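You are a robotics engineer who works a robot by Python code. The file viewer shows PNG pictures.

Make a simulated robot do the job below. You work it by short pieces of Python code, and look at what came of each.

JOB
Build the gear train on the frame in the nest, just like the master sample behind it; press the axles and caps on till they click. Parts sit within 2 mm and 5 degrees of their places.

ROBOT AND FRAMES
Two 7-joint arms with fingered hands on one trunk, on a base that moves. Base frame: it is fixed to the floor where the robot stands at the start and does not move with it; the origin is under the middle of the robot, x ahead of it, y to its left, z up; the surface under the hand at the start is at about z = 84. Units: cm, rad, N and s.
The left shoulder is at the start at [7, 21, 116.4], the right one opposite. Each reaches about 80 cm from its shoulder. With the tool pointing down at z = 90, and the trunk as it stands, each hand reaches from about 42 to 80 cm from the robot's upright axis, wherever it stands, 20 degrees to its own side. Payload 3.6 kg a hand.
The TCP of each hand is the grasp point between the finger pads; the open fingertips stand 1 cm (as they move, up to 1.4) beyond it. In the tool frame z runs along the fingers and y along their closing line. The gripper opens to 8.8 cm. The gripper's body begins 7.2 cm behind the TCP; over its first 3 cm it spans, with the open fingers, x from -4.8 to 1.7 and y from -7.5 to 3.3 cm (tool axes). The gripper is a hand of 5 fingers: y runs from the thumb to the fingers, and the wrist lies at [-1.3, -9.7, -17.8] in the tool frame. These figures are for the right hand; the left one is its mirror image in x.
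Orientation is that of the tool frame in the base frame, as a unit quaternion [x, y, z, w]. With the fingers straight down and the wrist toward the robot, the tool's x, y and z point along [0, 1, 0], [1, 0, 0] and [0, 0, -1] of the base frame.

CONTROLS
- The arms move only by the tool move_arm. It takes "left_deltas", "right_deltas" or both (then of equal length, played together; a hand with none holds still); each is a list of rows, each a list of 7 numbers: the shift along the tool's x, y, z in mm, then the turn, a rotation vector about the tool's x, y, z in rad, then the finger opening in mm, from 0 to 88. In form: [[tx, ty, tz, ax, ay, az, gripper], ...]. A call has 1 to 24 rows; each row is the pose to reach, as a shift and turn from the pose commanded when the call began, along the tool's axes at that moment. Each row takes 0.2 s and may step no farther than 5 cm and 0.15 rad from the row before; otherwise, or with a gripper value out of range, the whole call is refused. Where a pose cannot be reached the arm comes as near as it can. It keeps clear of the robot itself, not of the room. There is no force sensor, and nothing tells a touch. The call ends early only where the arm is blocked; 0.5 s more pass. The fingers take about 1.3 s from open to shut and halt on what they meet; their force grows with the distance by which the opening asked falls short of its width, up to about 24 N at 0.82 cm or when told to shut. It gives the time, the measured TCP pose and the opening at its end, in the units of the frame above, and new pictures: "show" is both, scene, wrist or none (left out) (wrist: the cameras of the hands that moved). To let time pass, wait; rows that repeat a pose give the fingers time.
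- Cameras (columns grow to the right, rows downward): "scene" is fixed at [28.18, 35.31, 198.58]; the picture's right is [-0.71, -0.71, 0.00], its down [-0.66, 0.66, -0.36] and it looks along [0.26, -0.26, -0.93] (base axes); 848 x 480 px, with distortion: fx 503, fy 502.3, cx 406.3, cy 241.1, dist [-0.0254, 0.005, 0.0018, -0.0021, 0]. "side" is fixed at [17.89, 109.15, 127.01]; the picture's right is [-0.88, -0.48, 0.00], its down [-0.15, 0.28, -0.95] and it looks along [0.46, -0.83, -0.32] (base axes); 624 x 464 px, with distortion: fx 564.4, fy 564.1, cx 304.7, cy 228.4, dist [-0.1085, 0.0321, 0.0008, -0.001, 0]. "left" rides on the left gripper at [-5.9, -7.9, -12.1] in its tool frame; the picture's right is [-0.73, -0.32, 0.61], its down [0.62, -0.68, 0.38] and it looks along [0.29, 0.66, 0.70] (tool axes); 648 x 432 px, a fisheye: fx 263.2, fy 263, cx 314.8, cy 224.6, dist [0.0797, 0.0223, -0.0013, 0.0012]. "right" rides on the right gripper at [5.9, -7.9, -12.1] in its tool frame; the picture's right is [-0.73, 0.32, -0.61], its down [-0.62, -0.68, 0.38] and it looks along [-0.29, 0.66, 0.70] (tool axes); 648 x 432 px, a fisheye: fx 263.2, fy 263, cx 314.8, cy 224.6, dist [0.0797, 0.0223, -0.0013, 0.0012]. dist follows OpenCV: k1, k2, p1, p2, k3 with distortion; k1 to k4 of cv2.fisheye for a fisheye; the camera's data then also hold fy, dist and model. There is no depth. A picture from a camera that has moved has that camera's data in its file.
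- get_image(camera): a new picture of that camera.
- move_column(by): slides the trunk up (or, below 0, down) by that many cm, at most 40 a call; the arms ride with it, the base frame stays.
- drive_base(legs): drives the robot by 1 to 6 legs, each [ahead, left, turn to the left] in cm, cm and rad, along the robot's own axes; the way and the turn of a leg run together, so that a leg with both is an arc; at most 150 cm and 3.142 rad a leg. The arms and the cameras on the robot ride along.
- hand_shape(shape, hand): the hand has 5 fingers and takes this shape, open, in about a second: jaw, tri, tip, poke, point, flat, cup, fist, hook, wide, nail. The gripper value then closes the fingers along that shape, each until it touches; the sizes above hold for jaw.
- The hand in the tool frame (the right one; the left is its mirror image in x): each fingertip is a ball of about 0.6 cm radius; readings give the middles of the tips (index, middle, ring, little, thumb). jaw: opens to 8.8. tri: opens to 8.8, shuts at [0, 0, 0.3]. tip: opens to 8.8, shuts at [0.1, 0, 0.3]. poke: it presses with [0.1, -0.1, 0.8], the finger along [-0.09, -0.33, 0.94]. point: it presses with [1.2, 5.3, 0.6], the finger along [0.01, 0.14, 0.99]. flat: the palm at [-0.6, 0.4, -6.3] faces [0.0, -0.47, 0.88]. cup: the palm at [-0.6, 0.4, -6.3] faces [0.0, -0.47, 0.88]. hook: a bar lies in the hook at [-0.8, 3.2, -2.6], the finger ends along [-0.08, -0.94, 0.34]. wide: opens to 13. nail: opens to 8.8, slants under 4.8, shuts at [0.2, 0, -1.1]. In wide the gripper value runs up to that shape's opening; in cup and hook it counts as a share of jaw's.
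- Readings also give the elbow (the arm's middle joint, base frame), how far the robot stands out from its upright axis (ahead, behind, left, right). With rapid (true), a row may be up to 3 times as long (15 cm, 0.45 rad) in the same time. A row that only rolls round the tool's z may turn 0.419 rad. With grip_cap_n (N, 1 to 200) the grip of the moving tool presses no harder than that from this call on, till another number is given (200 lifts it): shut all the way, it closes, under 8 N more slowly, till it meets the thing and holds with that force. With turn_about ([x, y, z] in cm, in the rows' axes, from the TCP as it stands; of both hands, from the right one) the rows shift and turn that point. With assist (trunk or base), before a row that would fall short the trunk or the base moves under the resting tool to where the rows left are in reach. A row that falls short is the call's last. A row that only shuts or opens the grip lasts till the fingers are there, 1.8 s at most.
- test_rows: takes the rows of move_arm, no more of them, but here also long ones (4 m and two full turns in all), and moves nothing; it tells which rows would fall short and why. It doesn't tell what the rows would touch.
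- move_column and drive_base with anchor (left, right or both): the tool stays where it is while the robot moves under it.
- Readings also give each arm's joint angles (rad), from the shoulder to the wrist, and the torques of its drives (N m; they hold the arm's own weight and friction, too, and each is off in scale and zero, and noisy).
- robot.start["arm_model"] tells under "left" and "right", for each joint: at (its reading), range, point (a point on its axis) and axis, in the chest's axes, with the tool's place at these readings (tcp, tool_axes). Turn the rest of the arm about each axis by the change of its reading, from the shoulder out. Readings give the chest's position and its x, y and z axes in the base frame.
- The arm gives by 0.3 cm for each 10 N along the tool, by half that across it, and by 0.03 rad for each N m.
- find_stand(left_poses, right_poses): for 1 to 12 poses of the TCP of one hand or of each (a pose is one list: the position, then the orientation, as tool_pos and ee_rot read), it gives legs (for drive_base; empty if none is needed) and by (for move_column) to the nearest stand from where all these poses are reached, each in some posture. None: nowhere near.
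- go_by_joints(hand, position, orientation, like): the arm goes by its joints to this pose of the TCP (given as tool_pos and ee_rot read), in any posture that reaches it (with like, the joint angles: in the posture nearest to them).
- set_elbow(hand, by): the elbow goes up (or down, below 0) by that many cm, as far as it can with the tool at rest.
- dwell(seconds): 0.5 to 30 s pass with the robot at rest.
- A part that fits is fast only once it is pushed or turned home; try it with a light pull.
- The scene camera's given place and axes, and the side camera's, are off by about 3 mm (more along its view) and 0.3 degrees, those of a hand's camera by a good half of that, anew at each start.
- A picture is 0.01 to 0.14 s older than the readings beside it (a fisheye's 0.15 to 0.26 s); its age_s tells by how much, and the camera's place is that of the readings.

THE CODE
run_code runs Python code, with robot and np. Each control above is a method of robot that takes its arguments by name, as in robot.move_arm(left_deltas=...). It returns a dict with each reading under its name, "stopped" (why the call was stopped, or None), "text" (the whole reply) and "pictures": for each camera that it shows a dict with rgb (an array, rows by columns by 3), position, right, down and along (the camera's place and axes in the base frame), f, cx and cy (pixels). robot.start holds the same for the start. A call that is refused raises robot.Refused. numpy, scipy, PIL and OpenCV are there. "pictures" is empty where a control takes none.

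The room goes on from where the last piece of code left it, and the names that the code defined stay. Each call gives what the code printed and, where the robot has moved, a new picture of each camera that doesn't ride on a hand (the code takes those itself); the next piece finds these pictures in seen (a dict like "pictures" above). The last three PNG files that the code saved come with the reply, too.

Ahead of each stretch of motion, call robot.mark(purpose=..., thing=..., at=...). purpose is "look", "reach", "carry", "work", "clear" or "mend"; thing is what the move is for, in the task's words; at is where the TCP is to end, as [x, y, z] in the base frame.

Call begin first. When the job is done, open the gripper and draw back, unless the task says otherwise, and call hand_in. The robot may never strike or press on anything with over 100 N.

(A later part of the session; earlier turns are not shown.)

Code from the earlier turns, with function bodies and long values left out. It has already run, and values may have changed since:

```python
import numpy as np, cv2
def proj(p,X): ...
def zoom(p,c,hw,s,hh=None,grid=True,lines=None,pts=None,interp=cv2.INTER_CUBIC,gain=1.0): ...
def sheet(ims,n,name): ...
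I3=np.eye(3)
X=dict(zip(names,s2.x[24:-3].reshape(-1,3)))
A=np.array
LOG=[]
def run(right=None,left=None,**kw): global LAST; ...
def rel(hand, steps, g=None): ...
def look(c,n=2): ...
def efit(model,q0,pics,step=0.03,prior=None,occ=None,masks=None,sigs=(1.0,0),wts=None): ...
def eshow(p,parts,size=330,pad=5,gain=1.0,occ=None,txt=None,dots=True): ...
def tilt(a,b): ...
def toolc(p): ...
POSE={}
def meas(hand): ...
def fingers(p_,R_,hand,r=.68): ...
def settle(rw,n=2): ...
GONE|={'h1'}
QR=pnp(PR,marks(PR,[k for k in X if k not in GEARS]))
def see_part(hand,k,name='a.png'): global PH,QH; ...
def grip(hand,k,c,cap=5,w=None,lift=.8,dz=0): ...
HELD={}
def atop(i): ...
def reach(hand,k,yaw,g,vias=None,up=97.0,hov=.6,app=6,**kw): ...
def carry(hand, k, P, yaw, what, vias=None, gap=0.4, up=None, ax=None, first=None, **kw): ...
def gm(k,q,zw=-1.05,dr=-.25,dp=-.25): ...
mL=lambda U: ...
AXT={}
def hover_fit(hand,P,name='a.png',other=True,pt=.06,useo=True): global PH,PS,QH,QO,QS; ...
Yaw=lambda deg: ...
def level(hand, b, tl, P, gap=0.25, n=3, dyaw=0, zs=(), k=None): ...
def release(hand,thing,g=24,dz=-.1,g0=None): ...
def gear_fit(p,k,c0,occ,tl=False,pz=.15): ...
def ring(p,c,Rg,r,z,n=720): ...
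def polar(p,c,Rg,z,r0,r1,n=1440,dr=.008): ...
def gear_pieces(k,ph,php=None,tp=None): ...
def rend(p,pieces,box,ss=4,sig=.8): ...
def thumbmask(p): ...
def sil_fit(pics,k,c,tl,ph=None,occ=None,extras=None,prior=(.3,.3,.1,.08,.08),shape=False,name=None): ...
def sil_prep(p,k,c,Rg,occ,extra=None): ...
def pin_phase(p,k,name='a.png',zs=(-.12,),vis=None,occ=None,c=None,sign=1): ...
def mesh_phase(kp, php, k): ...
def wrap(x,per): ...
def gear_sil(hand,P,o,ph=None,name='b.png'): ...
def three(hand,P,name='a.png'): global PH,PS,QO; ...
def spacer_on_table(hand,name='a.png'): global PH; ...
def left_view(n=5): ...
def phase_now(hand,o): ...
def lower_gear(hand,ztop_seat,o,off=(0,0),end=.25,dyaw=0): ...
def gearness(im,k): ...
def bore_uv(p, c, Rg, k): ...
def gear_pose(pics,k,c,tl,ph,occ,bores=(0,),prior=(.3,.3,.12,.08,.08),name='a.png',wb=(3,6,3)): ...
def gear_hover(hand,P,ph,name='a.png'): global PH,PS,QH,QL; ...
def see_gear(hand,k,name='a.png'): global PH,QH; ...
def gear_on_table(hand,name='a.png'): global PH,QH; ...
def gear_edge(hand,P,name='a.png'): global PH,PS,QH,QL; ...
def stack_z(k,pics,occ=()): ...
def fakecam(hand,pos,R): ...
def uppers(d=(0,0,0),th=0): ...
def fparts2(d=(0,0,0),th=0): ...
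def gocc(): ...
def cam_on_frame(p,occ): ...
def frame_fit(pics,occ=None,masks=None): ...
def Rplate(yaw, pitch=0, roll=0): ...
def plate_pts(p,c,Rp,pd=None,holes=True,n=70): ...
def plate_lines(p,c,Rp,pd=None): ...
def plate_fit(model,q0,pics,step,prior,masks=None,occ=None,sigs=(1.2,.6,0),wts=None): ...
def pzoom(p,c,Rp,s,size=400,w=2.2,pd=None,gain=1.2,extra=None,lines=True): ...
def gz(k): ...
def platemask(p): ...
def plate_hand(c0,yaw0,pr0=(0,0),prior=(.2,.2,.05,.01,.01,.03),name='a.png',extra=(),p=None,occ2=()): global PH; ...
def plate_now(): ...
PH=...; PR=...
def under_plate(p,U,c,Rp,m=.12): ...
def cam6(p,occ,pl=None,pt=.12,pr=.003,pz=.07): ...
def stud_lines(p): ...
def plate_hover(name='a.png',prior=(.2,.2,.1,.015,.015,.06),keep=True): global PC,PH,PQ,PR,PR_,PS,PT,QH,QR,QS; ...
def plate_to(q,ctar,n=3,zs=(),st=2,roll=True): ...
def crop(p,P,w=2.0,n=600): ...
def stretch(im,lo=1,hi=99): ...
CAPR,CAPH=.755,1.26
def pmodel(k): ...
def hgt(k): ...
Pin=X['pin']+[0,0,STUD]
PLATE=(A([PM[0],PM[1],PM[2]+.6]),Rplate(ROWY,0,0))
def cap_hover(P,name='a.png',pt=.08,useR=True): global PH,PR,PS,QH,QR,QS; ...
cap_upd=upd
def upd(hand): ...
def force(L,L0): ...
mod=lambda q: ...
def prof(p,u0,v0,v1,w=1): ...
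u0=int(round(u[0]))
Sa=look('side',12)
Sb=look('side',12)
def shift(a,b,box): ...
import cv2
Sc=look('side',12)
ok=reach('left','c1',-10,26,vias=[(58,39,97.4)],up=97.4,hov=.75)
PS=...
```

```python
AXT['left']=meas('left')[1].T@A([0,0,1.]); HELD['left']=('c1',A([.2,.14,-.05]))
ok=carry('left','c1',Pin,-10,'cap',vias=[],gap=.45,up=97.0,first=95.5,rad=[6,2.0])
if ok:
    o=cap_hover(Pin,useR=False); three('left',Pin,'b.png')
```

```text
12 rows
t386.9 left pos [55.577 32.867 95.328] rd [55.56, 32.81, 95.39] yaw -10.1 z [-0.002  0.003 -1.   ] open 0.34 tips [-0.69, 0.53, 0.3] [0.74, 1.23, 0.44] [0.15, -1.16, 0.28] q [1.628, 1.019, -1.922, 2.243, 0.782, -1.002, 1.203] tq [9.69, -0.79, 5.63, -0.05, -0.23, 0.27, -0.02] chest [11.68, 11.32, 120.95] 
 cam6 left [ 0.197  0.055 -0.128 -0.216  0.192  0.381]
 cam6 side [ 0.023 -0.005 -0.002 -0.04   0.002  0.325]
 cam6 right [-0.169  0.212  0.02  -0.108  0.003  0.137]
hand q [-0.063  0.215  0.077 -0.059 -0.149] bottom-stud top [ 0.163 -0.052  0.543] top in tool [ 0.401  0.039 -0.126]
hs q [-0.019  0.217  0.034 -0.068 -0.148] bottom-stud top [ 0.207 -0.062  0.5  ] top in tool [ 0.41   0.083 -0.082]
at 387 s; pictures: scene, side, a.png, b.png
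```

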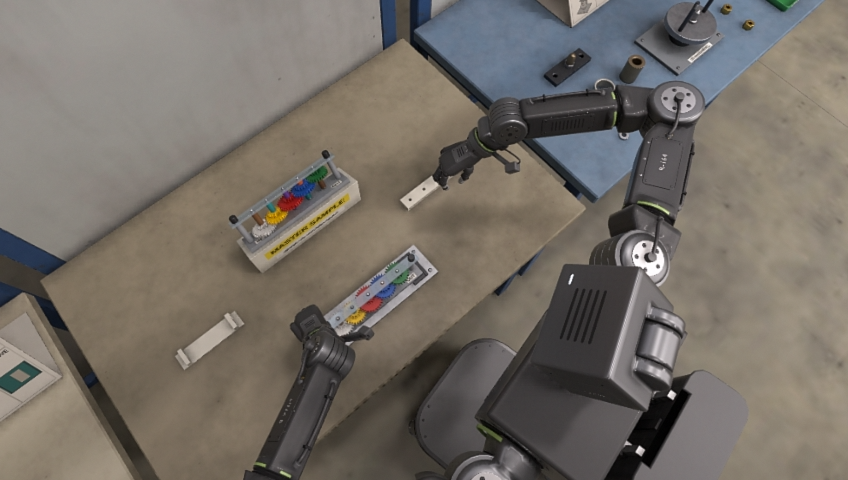

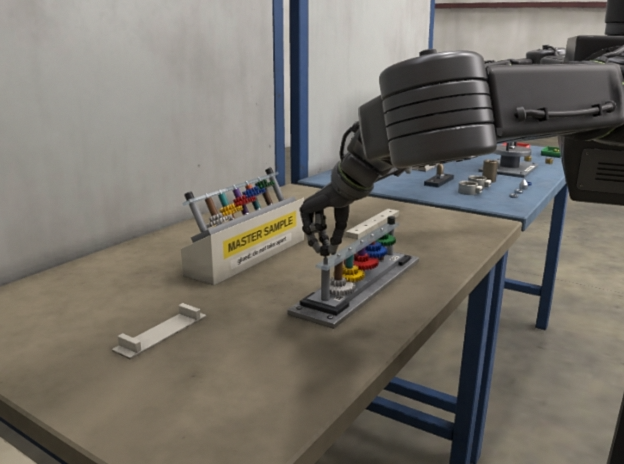

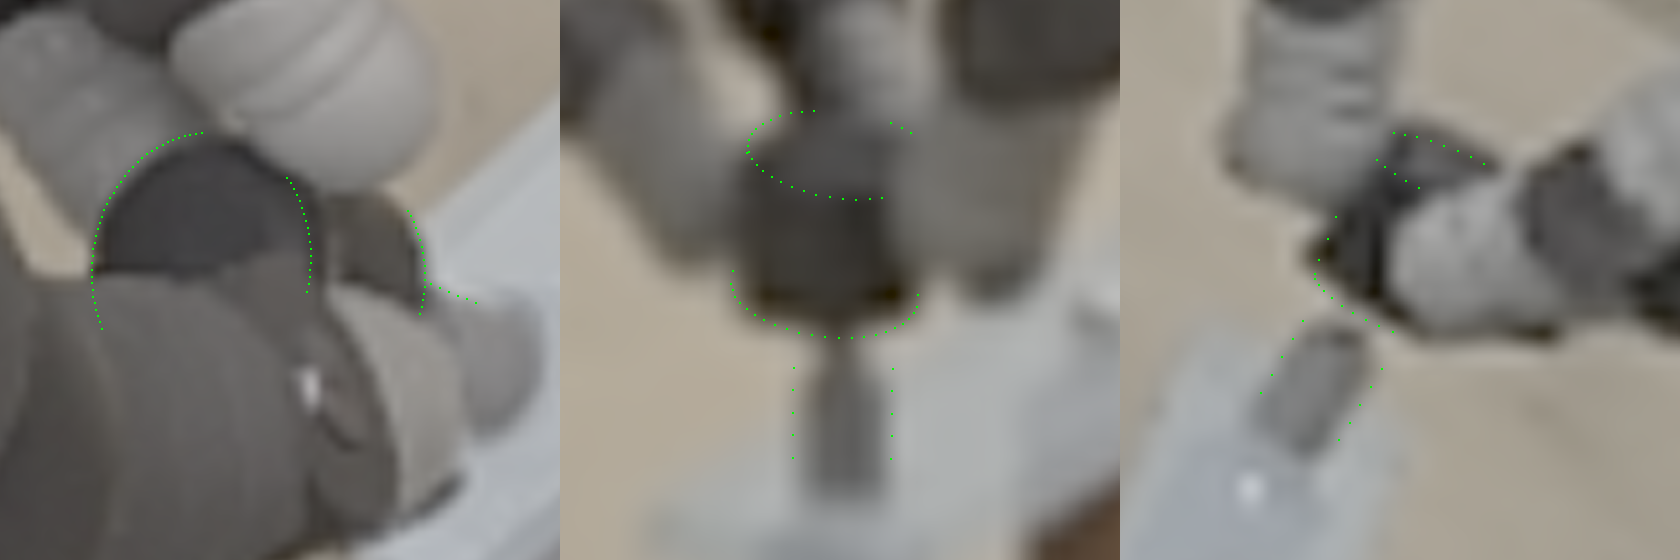

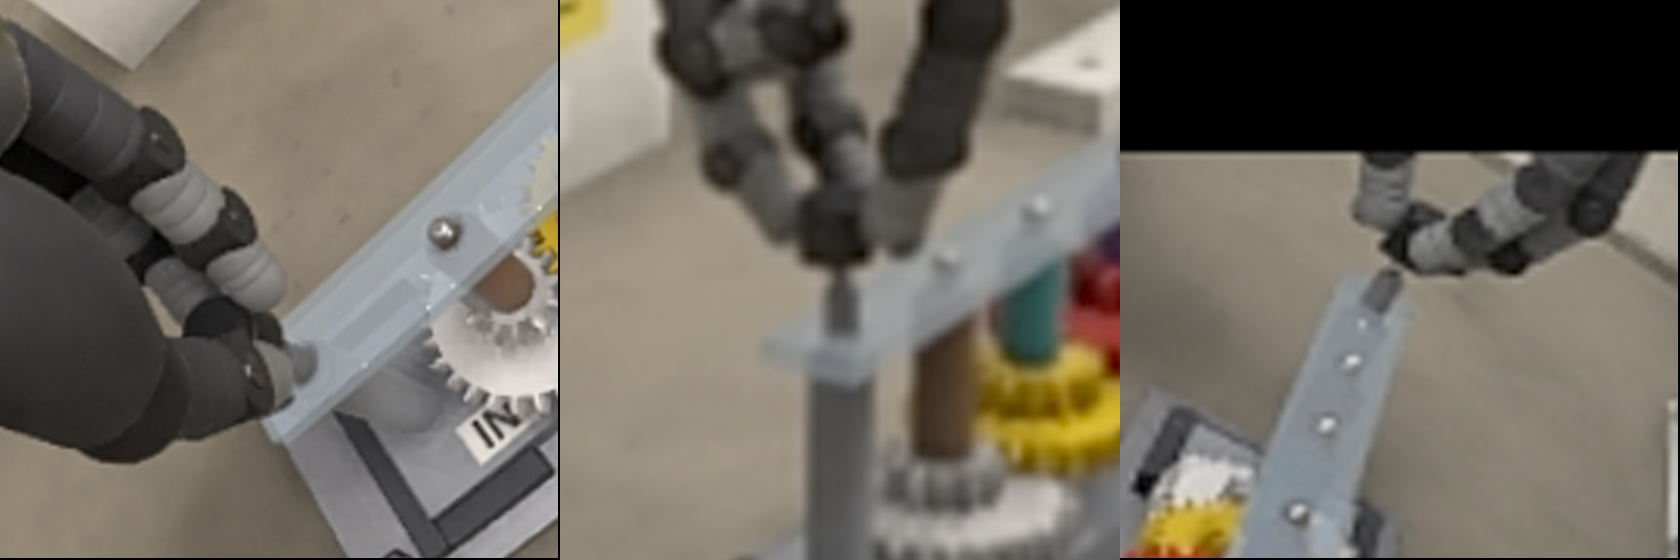

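```python
cap_upd(o,'hs')
o=cap_hover(Pin,pt=.15)
L8,S8,R8=QH,QS,QR
sheet([np.asarray(stretch(crop(x,Pin+[0,0,.9],1.7,560),0,hi)) for x,hi in ((L8,75),(S8,90),(R8,80))],3,'b.png')
```

```text
cam6 left [ 0.198  0.056 -0.129 -0.22   0.194  0.384]
 cam6 side [ 0.022 -0.005 -0.001 -0.044  0.003  0.322]
 cam6 right [-0.169  0.212  0.022 -0.109  0.005  0.143]
hand q [-0.033 -0.004  0.021 -0.086 -0.188] bottom-stud top [ 0.224 -0.09   0.534] top in tool [ 0.4    0.051 -0.103]
hs q [-0.058 -0.05   0.009 -0.027 -0.234] bottom-stud top [ 0.256 -0.062  0.53 ] top in tool [ 0.351  0.035 -0.092]
all q [-0.092 -0.063  0.058 -0.015 -0.222] bottom-stud top [ 0.207 -0.059  0.575] top in tool [ 0.332  0.003 -0.141]
at 387 s; pictures: a.png, b.png
```

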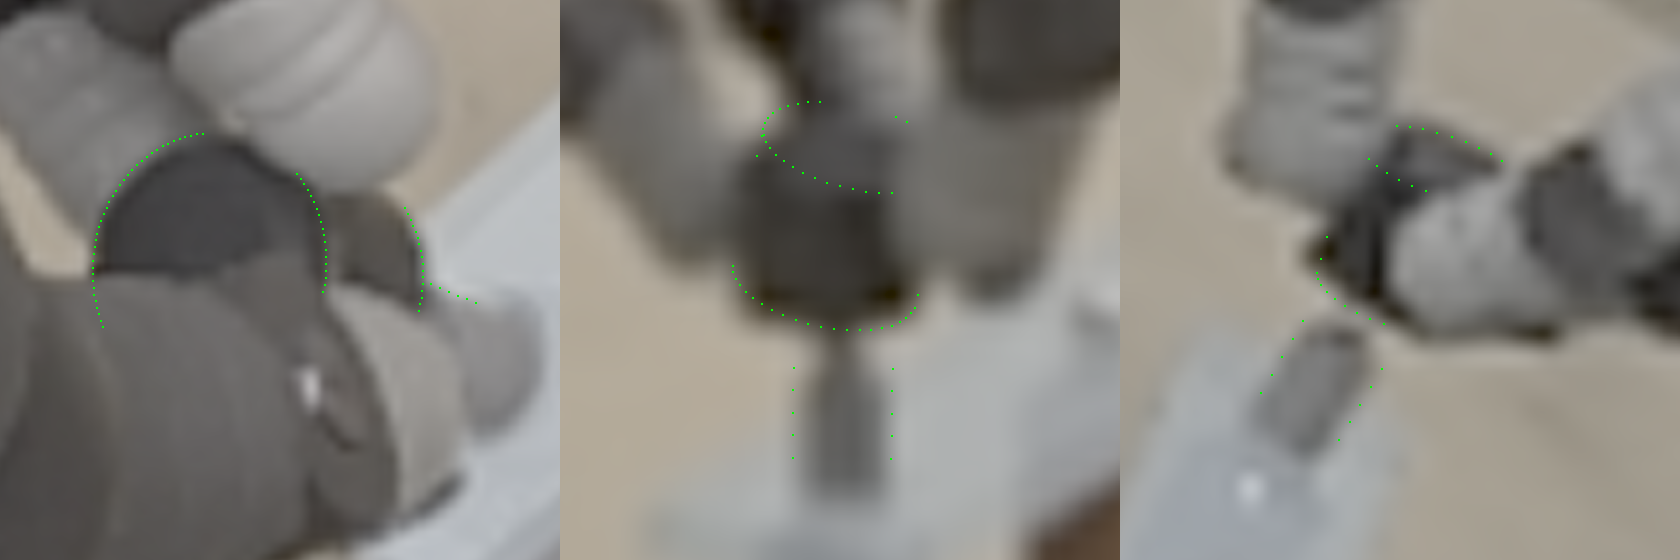

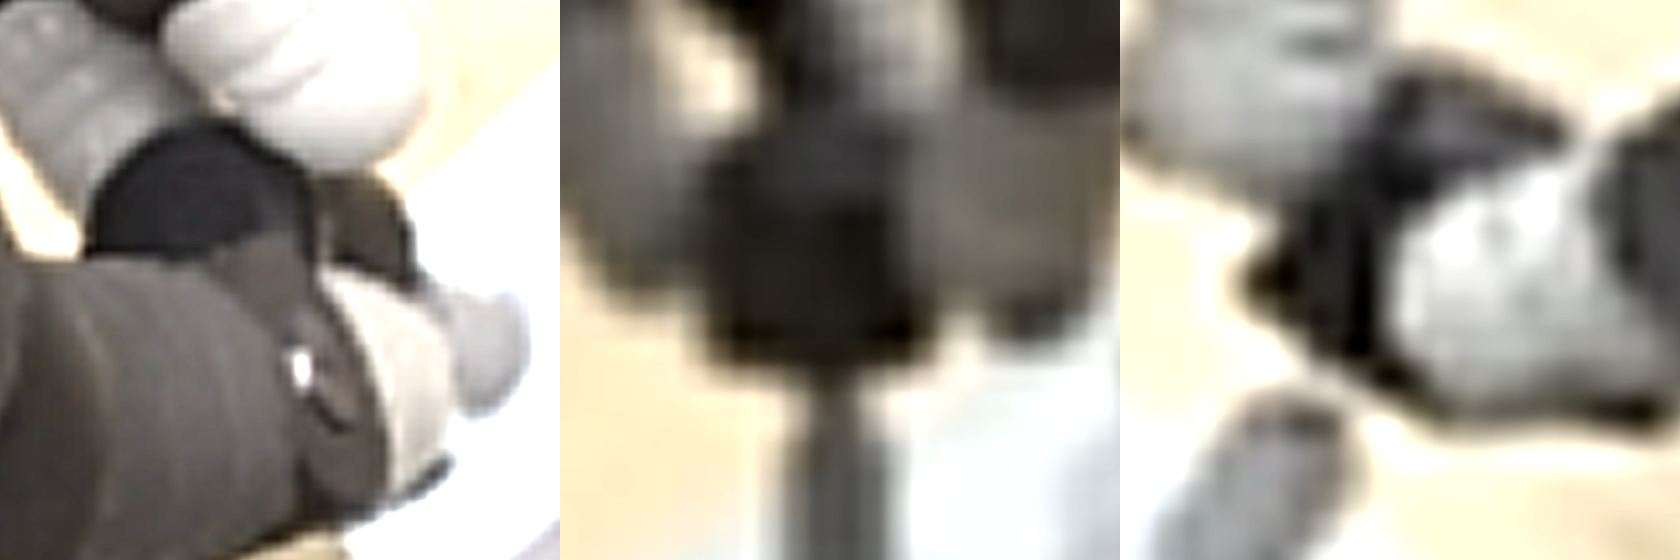

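```python
p_,R_=POSE['left']; occ=fingers(p_,R_,'left'); c0=p_+R_@HELD['left'][1]
from PIL import ImageDraw
def ov(p,P,w,n,top,Rp,hi):
    im=stretch(crop(p,P,w,n),0,hi).convert('RGB'); dr=ImageDraw.Draw(im); u=proj(p,A([P]))[0]; d=np.linalg.norm(A(P)-A(p['position'])); h=max(8,int(round(w*p['f']/d)))
    t=np.linspace(0,2*np.pi,60)
    for z,r in ((0,CAPR-.08),(-.1,CAPR),(-CAPH+.03,CAPR-.02)):
        U=(proj(p,top+(np.c_[r*np.cos(t),r*np.sin(t),0*t+z])@Rp.T)-u+h)/(2*h)*n
        for x,y in U: dr.ellipse((x-1,y-1,x+1,y+1),fill=(0,255,0))
    return np.asarray(im)
ims=[]
for tl in ((0,0),(-.05,-.08),(-.05,-.17)):
    m=lambda q:[(c0+q[:3],tilt(*tl),pmodel('c1'))]
    q=efit(m,A([.1,0,0.]),[QH,QS,QR],step=[.04,.04,.03],prior=[.3,.3,.2],occ=occ,sigs=(1.0,.5,0))
    print(tl,'top',c0+q-Pin,'bottom',c0+q+tilt(*tl)@A([0,0,-CAPH])-Pin)
    ims+=[ov(x,Pin+[0,0,1.1],1.5,450,c0+q,tilt(*tl),hi) for x,hi in ((QH,80),(QS,92),(QR,85))]
sheet(ims,3,'b.png')
```

```text
(0, 0) top [0.062 0.003 1.777] bottom [0.062 0.003 0.517]
(-0.05, -0.08) top [0.017 0.025 1.785] bottom [ 0.117 -0.038  0.53 ]
(-0.05, -0.17) top [-0.032  0.017  1.792] bottom [ 0.181 -0.045  0.551]
at 387 s; pictures: b.png
```

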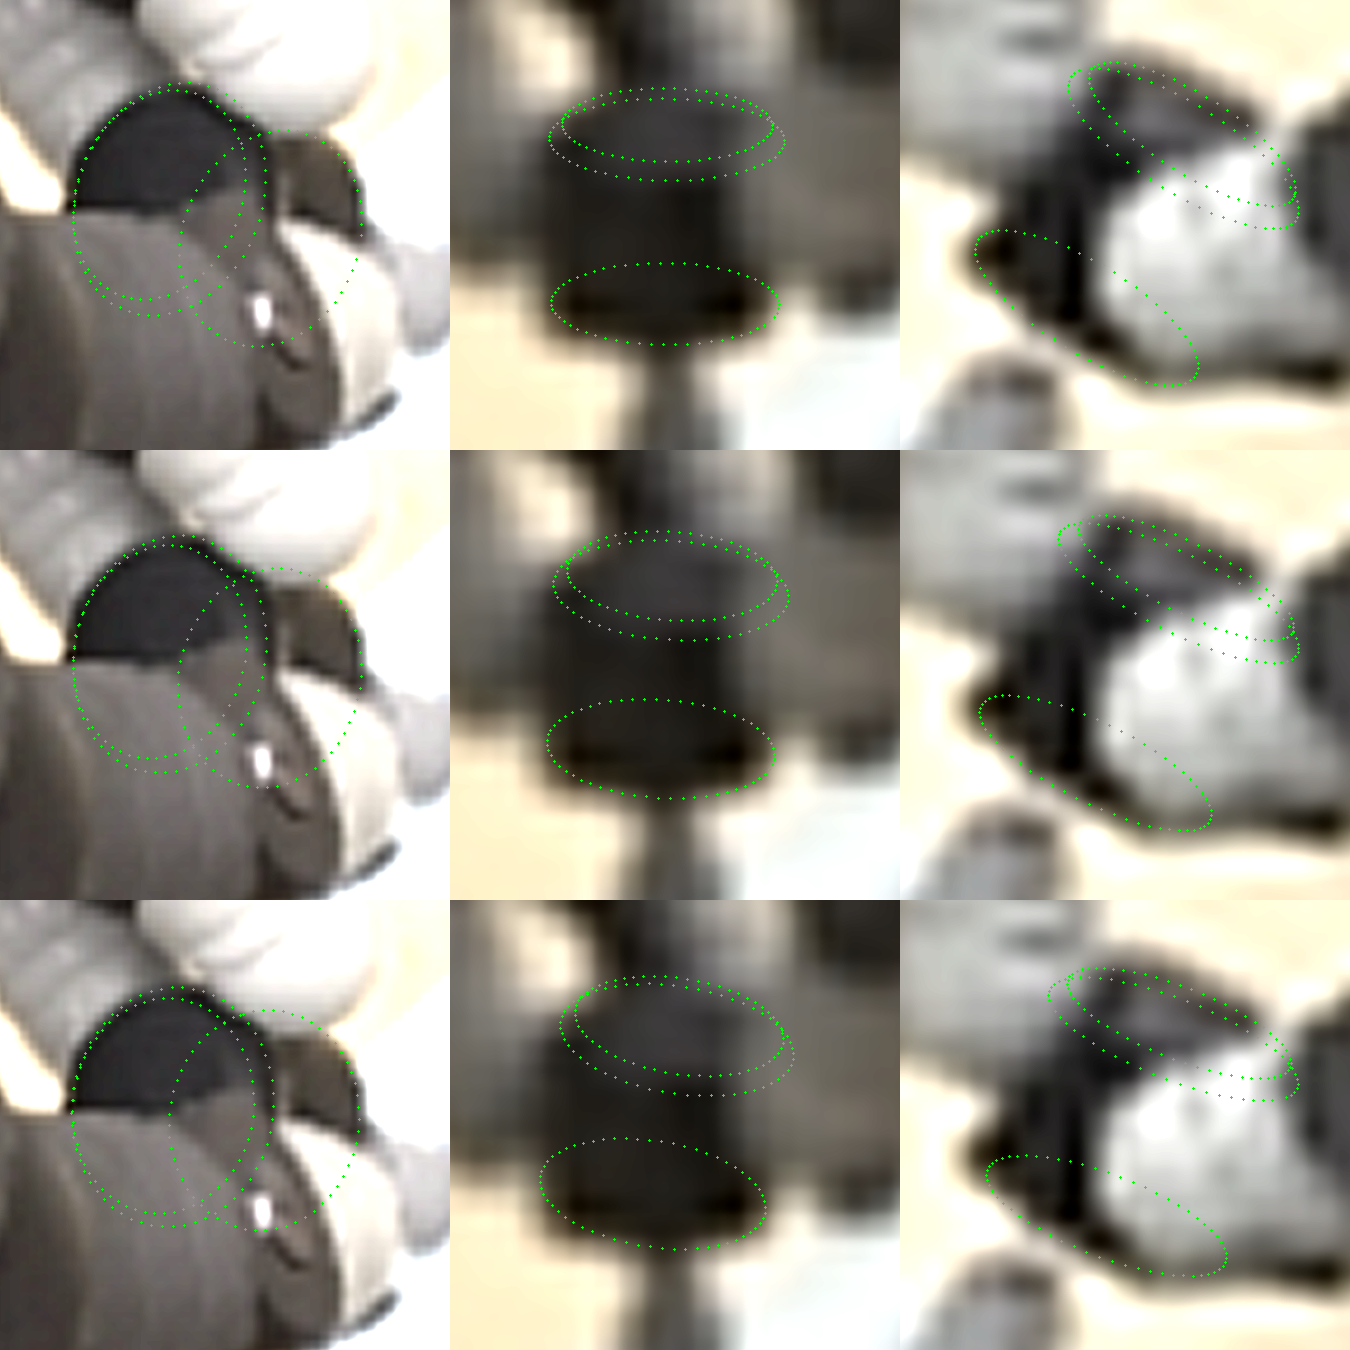

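```python
p_,R_=POSE['left']; HELD['left']=('c1',R_.T@(Pin+[.08,.01,1.775]-p_)); AXT['left']=R_.T@A([0,0,1.]); print(HELD)
L0=dict(LOG[-1])
run(left=settle(rel('left',[[-.08,-.01,-.15],[-.09,-.01,-.35],[-.09,-.01,-.55],[-.09,-.01,-.75],[-.09,-.01,-.95]]),1))
print(force(LOG[-1],L0))
def cap_up(P,tl=(0,0),name='b.png'):
    global PH,PS,PR,QH,QS,QR
    k,ct=HELD['left'][:2]
    PH=look('left',6); PS=look('side',8); PR=look('right',6); p_,R_=toolc(PH); occ=fingers(p_,R_,'left'); body=lambda c:[(c,I3,[(CAPR+.1,-CAPH-.1,.1,0)])]
    QH=cam6(PH,occ+body(p_+R_@ct),PLATE); p_,R_=toolc(QH); POSE['left']=(p_,R_); occ=fingers(p_,R_,'left'); c0=p_+R_@ct
    QS=cam6(PS,occ+body(c0),PLATE,pt=.06,pr=.002,pz=.03); QR=cam6(PR,occ+body(c0),PLATE,pt=.15)
    m=lambda q:[(c0+q[:3],tilt(*tl),pmodel(k))]
    q=efit(m,np.zeros(3),[QH,QS,QR],step=[.04,.04,.03],prior=[.3,.3,.2],occ=occ,sigs=(1.0,.5,0)); top=c0+q
    print('top',top-P,'bottom',top+tilt(*tl)@A([0,0,-CAPH])-P,'in tool',R_.T@(top-p_)); HELD['left']=(k,R_.T@(top-p_))
    sheet([ov(x,top-[0,0,.7],1.6,560,top,tilt(*tl),hi) for x,hi in ((QH,85),(QS,95),(QR,92))],3,name); return top
top=cap_up(Pin)
```

```text
{'left': ('c1', array([ 0.408,  0.142, -0.112]))}
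t388.1 left pos [55.357 32.923 94.614] rd [55.33, 32.92, 94.65] yaw -10.3 z [-0.001  0.006 -1.   ] open 0.41 tips [-0.71, 0.54, 0.2] [0.67, 1.21, 0.48] [0.15, -1.16, 0.28] q [1.62, 1.016, -1.948, 2.238, 0.747, -0.984, 1.222] tq [9.75, -0.67, 5.57, -0.09, -0.43, 0.2, 0.03] chest [11.61, 11.32, 121.13] 
[-0.78  -0.221  0.359]
 cam6 left [ 0.042  0.018 -0.091 -0.156  0.219  0.212]
 cam6 side [ 0.019  0.001 -0.005 -0.051 -0.009  0.305]
 cam6 right [-0.153  0.236  0.026 -0.076 -0.031  0.08 ]
top [ 0.07  -0.005  0.987] bottom [ 0.07  -0.005 -0.273] in tool [ 0.343  0.222 -0.066]
at 388 s; pictures: scene, side, b.png
```

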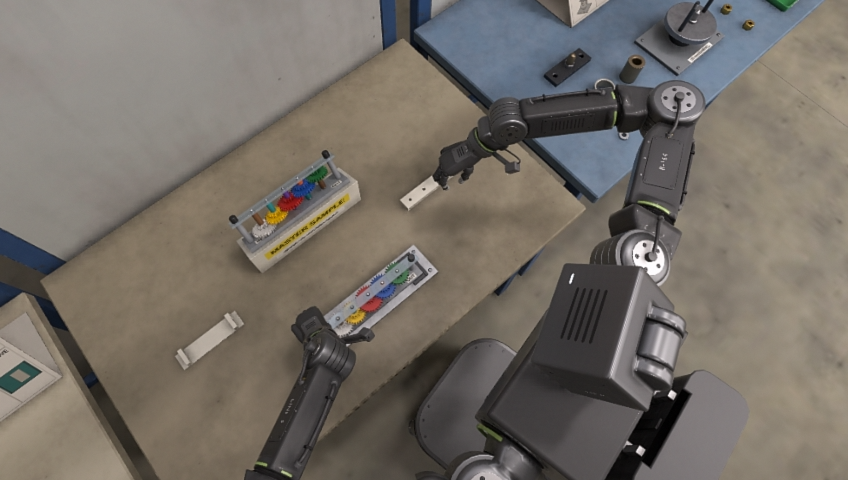

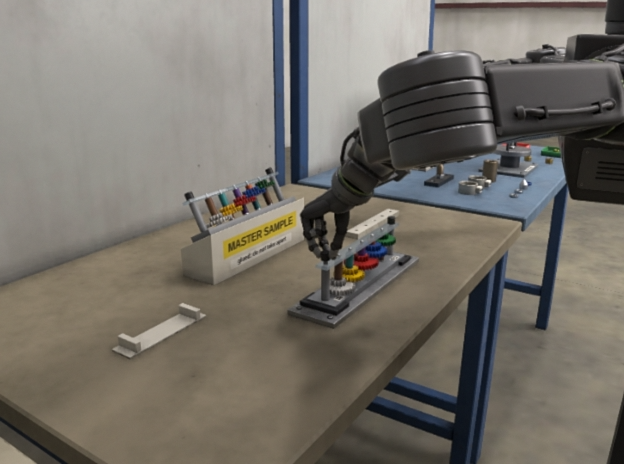

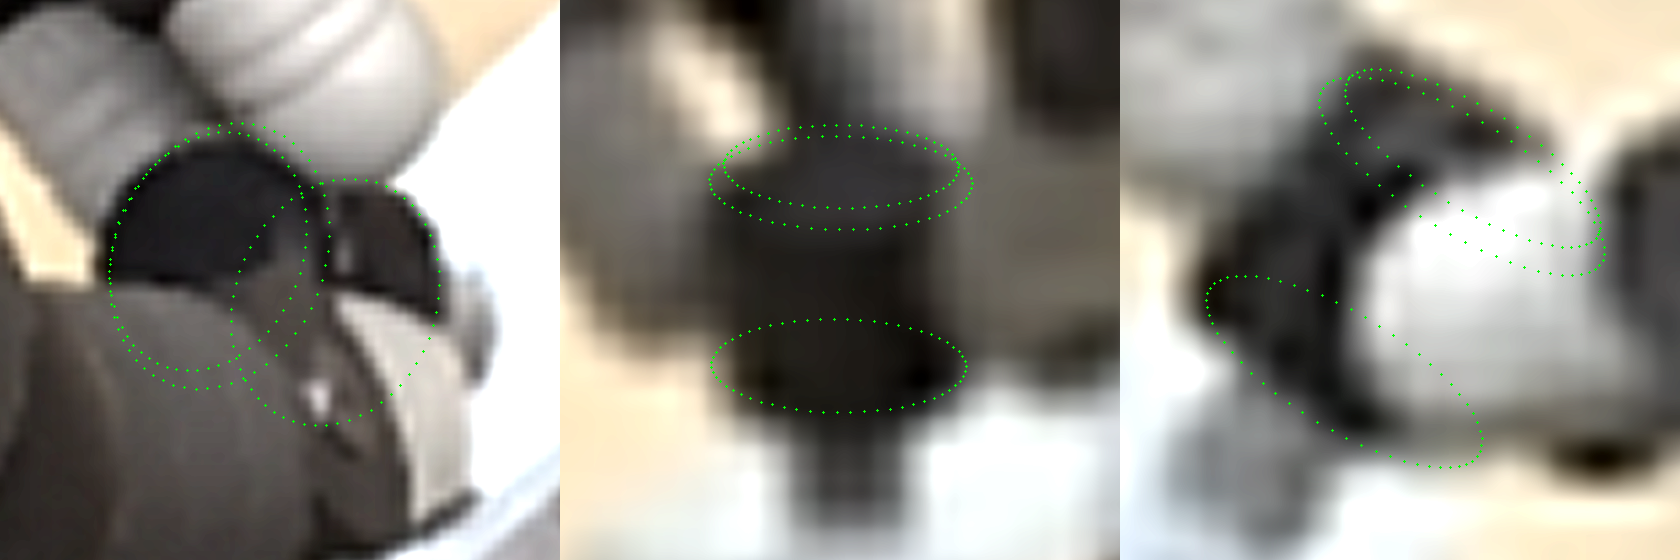

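```python
st=[[0,-.01,-.22],[0,-.02,-.44],[0,-.02,-.6]]
run(left=rel('left',st+[st[-1]],[0]*3+[20]))
print(force(LOG[-1],L0))
p_,R_=meas('left'); HELD['left']=('c1',R_.T@(Pin+[0,0,.44]-p_))
top=cap_up(Pin)
ui=proj(QS,Pin); ui0=int(round(ui[0])); print(ui); Sfree=look('side',16); print(prof(Sfree,ui0,250,268))
```

```text
t390.1 left pos [55.341 32.886 93.86 ] rd [55.41, 32.86, 93.83] yaw -10.2 z [-0.001  0.007 -1.   ] open 1.9 tips [-0.84, 1.6, 0.33] [0.7, 1.58, 0.32] [-0.04, -1.73, 0.32] q [1.6, 1.012, -1.951, 2.231, 0.724, -0.977, 1.23] tq [10.21, -0.03, 5.68, 0.56, -0.31, 0.2, 0.01] chest [11.63, 11.33, 121.12] 
[ 1.556 -0.826 -2.062]
 cam6 left [-0.009  0.011 -0.091 -0.115  0.157  0.119]
 cam6 side [ 0.017 -0.002 -0.004 -0.04  -0.005  0.312]
 cam6 right [-0.121  0.215  0.035 -0.016 -0.017 -0.046]
top [-0.056 -0.039  0.489] bottom [-0.056 -0.039 -0.771] in tool [ 0.307  0.14  -0.284]
[325.172 256.86 ]
[112. 111.  96.  64.  48.  44.  29.  15.  16.  15.  15.  15.  13.  28.  68.  97.  99.  90.]
at 390 s; pictures: scene, side, b.png
```

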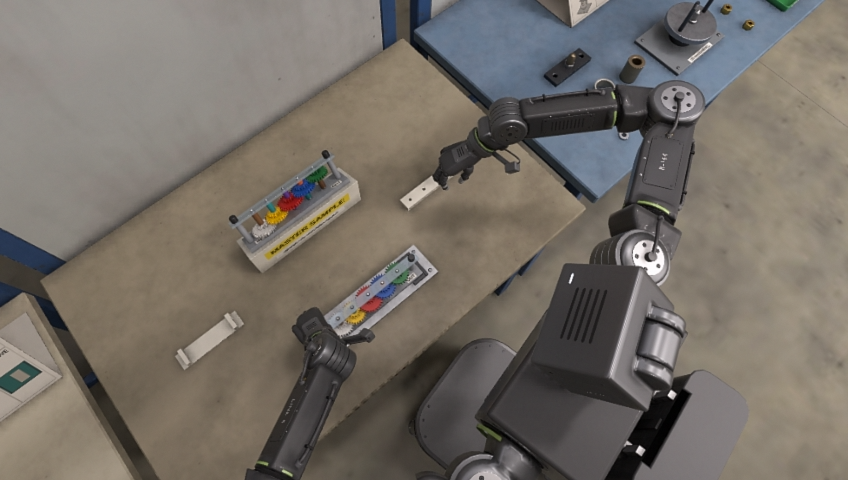

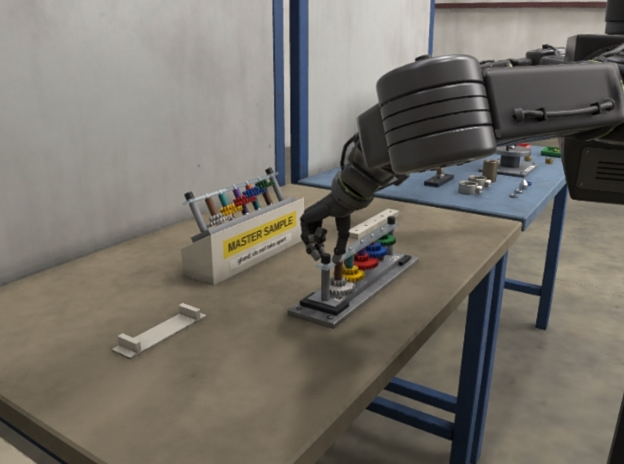

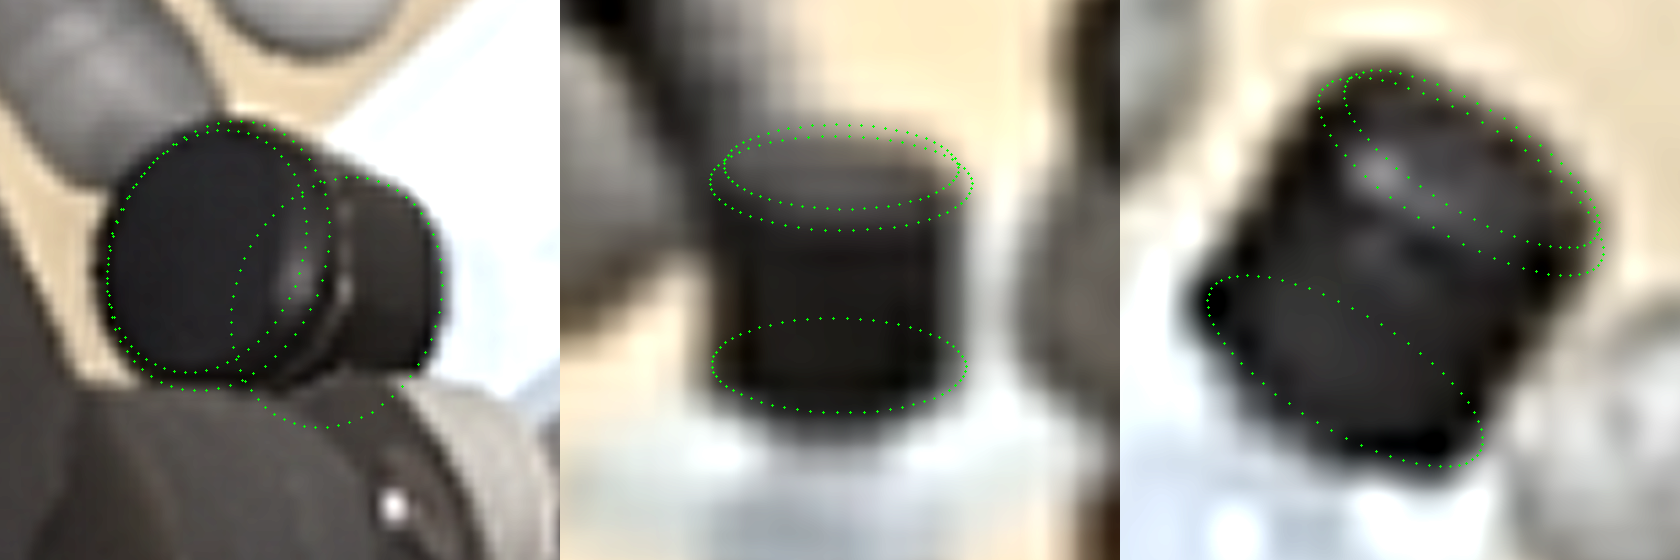

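```python
robot.mark(purpose='work',thing='cap (press on its top till it clicks)',at=[55.4,33.4,95.0])
d=A([.02,.5,1.5])
run(left=rel('left',[d*[.2,.2,.35],d*[.7,.7,.8],d,d],[20,20,16,0]),grip_cap_n=20)
p_,R_=meas('left'); HELD['left']=('c1',R_.T@(Pin+[0,0,.46]-p_))
top=cap_up(Pin)
```

```text
t392.3 left pos [55.34  33.474 95.325] rd [55.38, 33.44, 95.35] yaw -10.2 z [-0.002  0.005 -1.   ] open 0.0 tips [-0.64, 0.09, 0.33] [0.55, 0.19, 0.3] [-0.01, -0.22, 0.27] q [1.635, 1.04, -1.936, 2.244, 0.78, -0.984, 1.189] tq [9.92, -0.52, 5.67, 0.34, -0.3, 0.22, 0.0] chest [11.62, 11.33, 121.12] 
 cam6 left [ 0.006  0.044 -0.11  -0.296  0.083  0.167]
 cam6 side [ 0.018 -0.002 -0.004 -0.034 -0.005  0.314]
 cam6 right [-0.143  0.212  0.046  0.031 -0.03   0.017]
top [-0.036 -0.018  0.373] bottom [-0.036 -0.018 -0.887] in tool [-0.224  0.247  1.298]
at 393 s; pictures: scene, side, b.png
```

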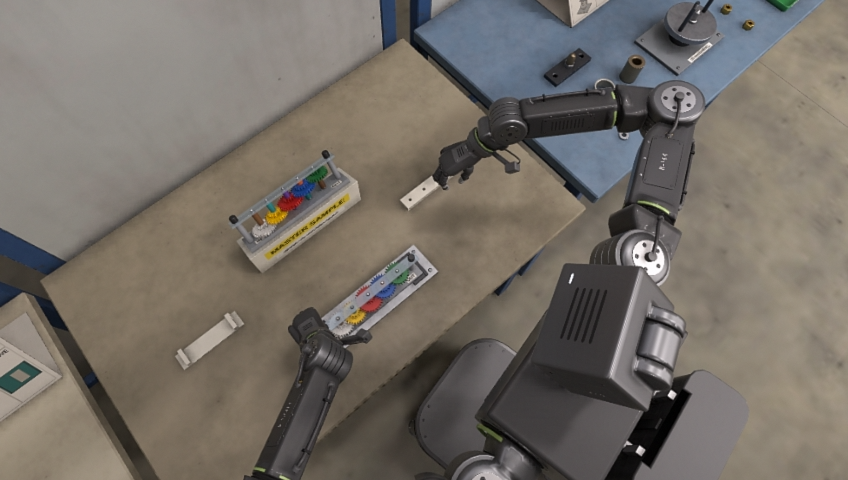

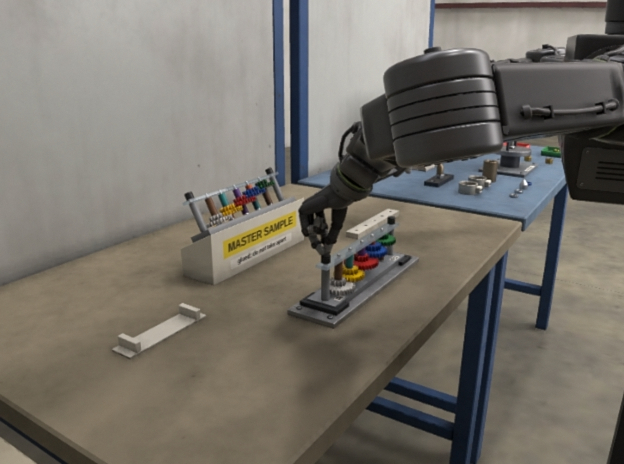

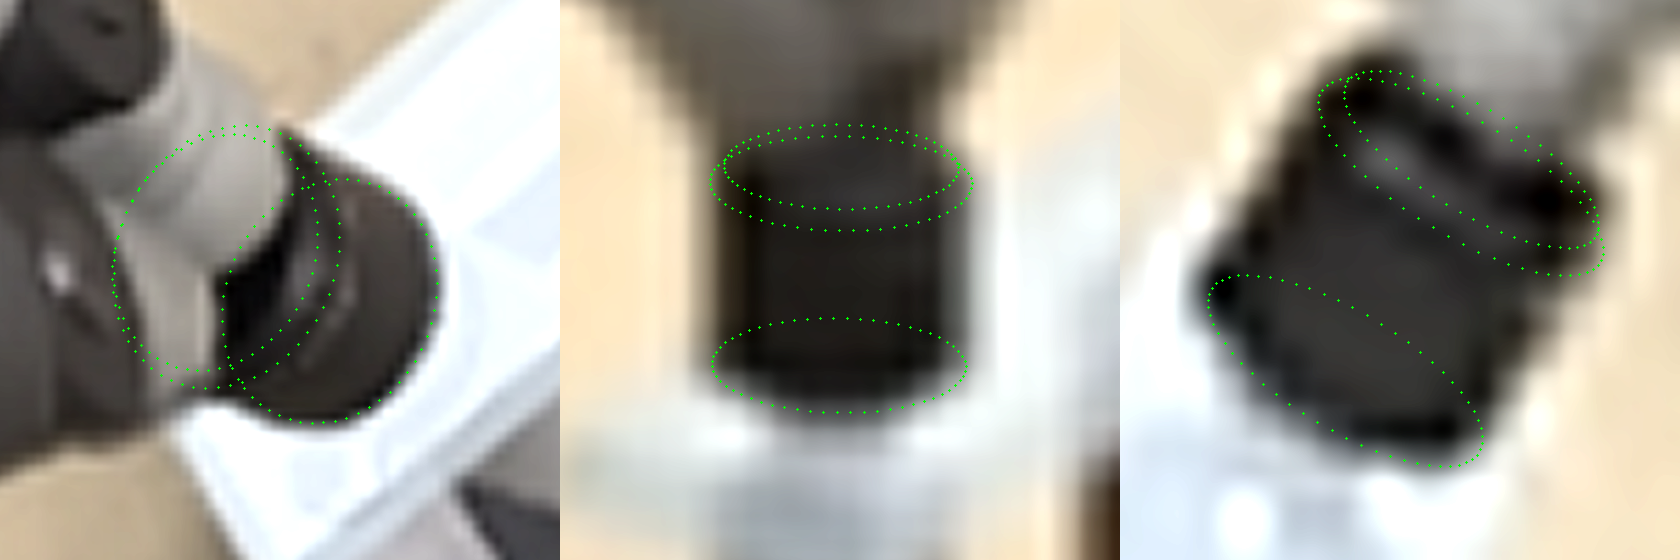

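```python
L0=dict(LOG[-1]); Sfree=look('side',16); print(prof(Sfree,ui0,250,268))
run(left=settle(rel('left',[[.12,-.13,-.2],[.17,-.14,-.5],[.2,-.13,-.82],[.23,-.12,-1.12]]),1))
print(force(LOG[-1],L0)); Spress=look('side',16); print(prof(Spress,ui0,250,268))
p_,R_=meas('left'); HELD['left']=('c1',R_.T@(Pin+[0,0,.3]-p_))
top=cap_up(Pin)
sheet([zoom(x,ui,10,26,10,grid=False,gain=1.5) for x in (Sfree,Spress)],2,'c.png')
```

```text
[51. 45. 40. 35. 28. 25. 25. 17. 18. 16. 16. 16. 14. 28. 69. 97. 99. 91.]
t396.9 left pos [55.59  33.099 94.972] rd [55.59, 33.12, 95.0] yaw -10.3 z [ 0.005  0.002 -1.   ] open 0.0 tips [-0.71, -0.03, 0.22] [0.86, -0.07, 0.16] [-0.02, 0.24, 0.08] q [1.614, 1.025, -1.934, 2.227, 0.759, -0.972, 1.199] tq [4.1, 0.54, 0.2, -1.41, 0.18, -0.75, -0.14] chest [11.41, 11.12, 121.13] 
[-3.111 -1.727 16.49 ]
[ 65.  68.  63.  58.  51.  42.  27.  16.  16.  18.  18.  18.  16.  18.  52.  97. 100.  88.]
 cam6 left [ 0.075  0.003 -0.055 -0.097  0.12   0.223]
 cam6 side [ 0.022  0.001 -0.002 -0.075 -0.007  0.324]
 cam6 right [-0.026  0.252  0.021 -0.164  0.024 -0.2  ]
top [-0.05  -0.015  0.31 ] bottom [-0.05  -0.015 -0.95 ] in tool [ 0.103 -0.05   0.928]
at 397 s; pictures: scene, side, b.png, c.png
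```

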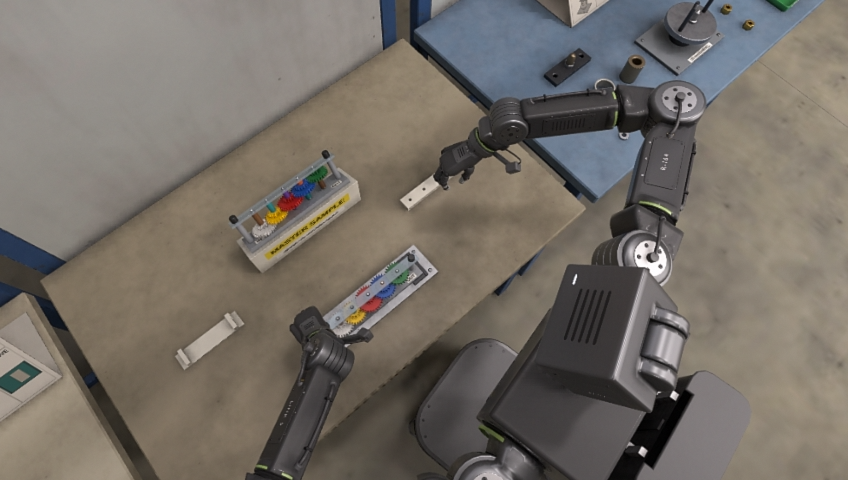

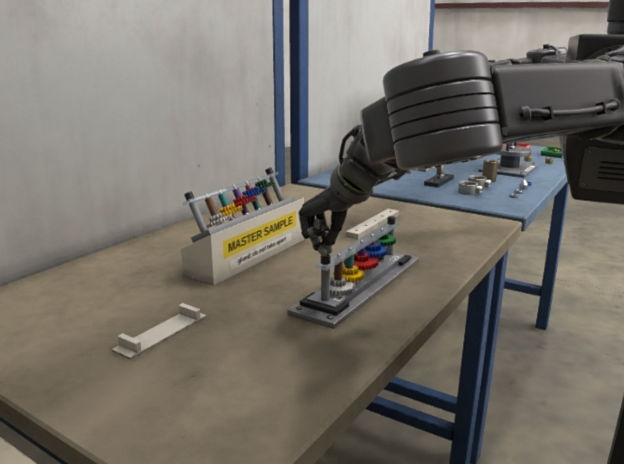

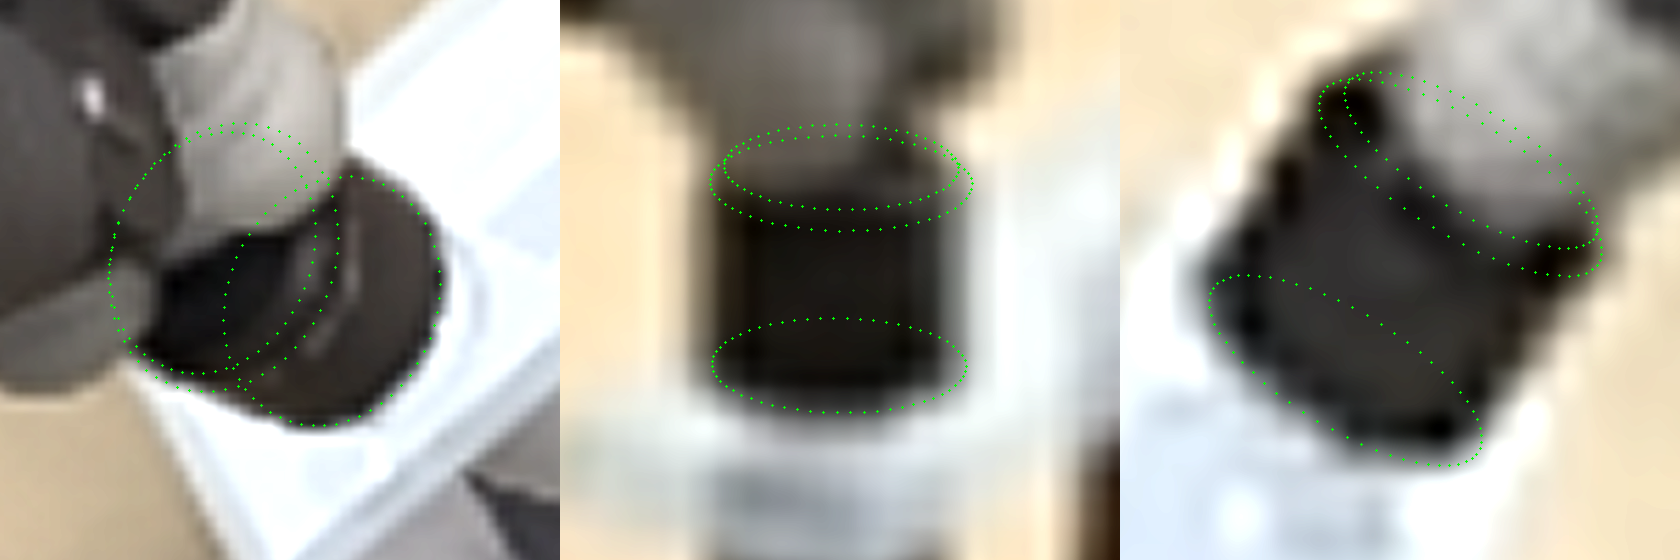

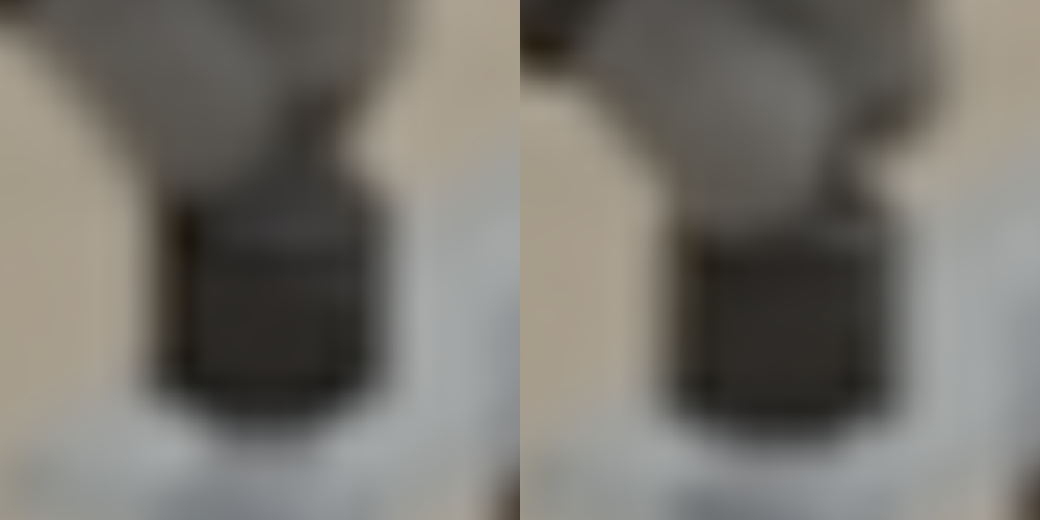

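```python
robot.mark(purpose='work',thing='cap (light pull to check it)',at=[55.44,33.18,94.1])
run(left=rel('left',[[-.06,0,.5],[-.12,-.05,.95],[-.13,-.15,1.0],[-.13,-.15,1.0]],[0,0,10,21]),grip_cap_n=4)
p_,R_=meas('left'); HELD['left']=('c1',R_.T@(Pin+[0,0,.31]-p_))
top=cap_up(Pin); S1=look('side',16); print(prof(S1,ui0,250,268))
```

```text
t398.5 left pos [55.451 33.113 95.269] rd [55.48, 33.1, 95.18] yaw -10.2 z [ 0.001  0.005 -1.   ] open 2.11 tips [-0.7, 1.69, 0.37] [0.75, 1.56, 0.28] [-0.01, -1.71, 0.18] q [1.623, 1.026, -1.927, 2.243, 0.773, -0.993, 1.199] tq [9.95, 0.05, 5.69, 0.23, -0.32, 0.23, -0.01] chest [11.68, 11.36, 121.17] 
 cam6 left [ 0.065  0.033 -0.013  0.005  0.039  0.166]
 cam6 side [ 0.031  0.008 -0.007 -0.013  0.001  0.263]
 cam6 right [-0.014  0.034 -0.005 -0.012 -0.031 -0.235]
top [-0.009 -0.024  0.306] bottom [-0.009 -0.024 -0.954] in tool [0.113 0.148 1.253]
[121. 122. 121.  87.  46.  36.  33.  23.  19.  19.  17.  17.  16.  17.  49.  93. 100.  92.]
at 399 s; pictures: scene, side, b.png
```

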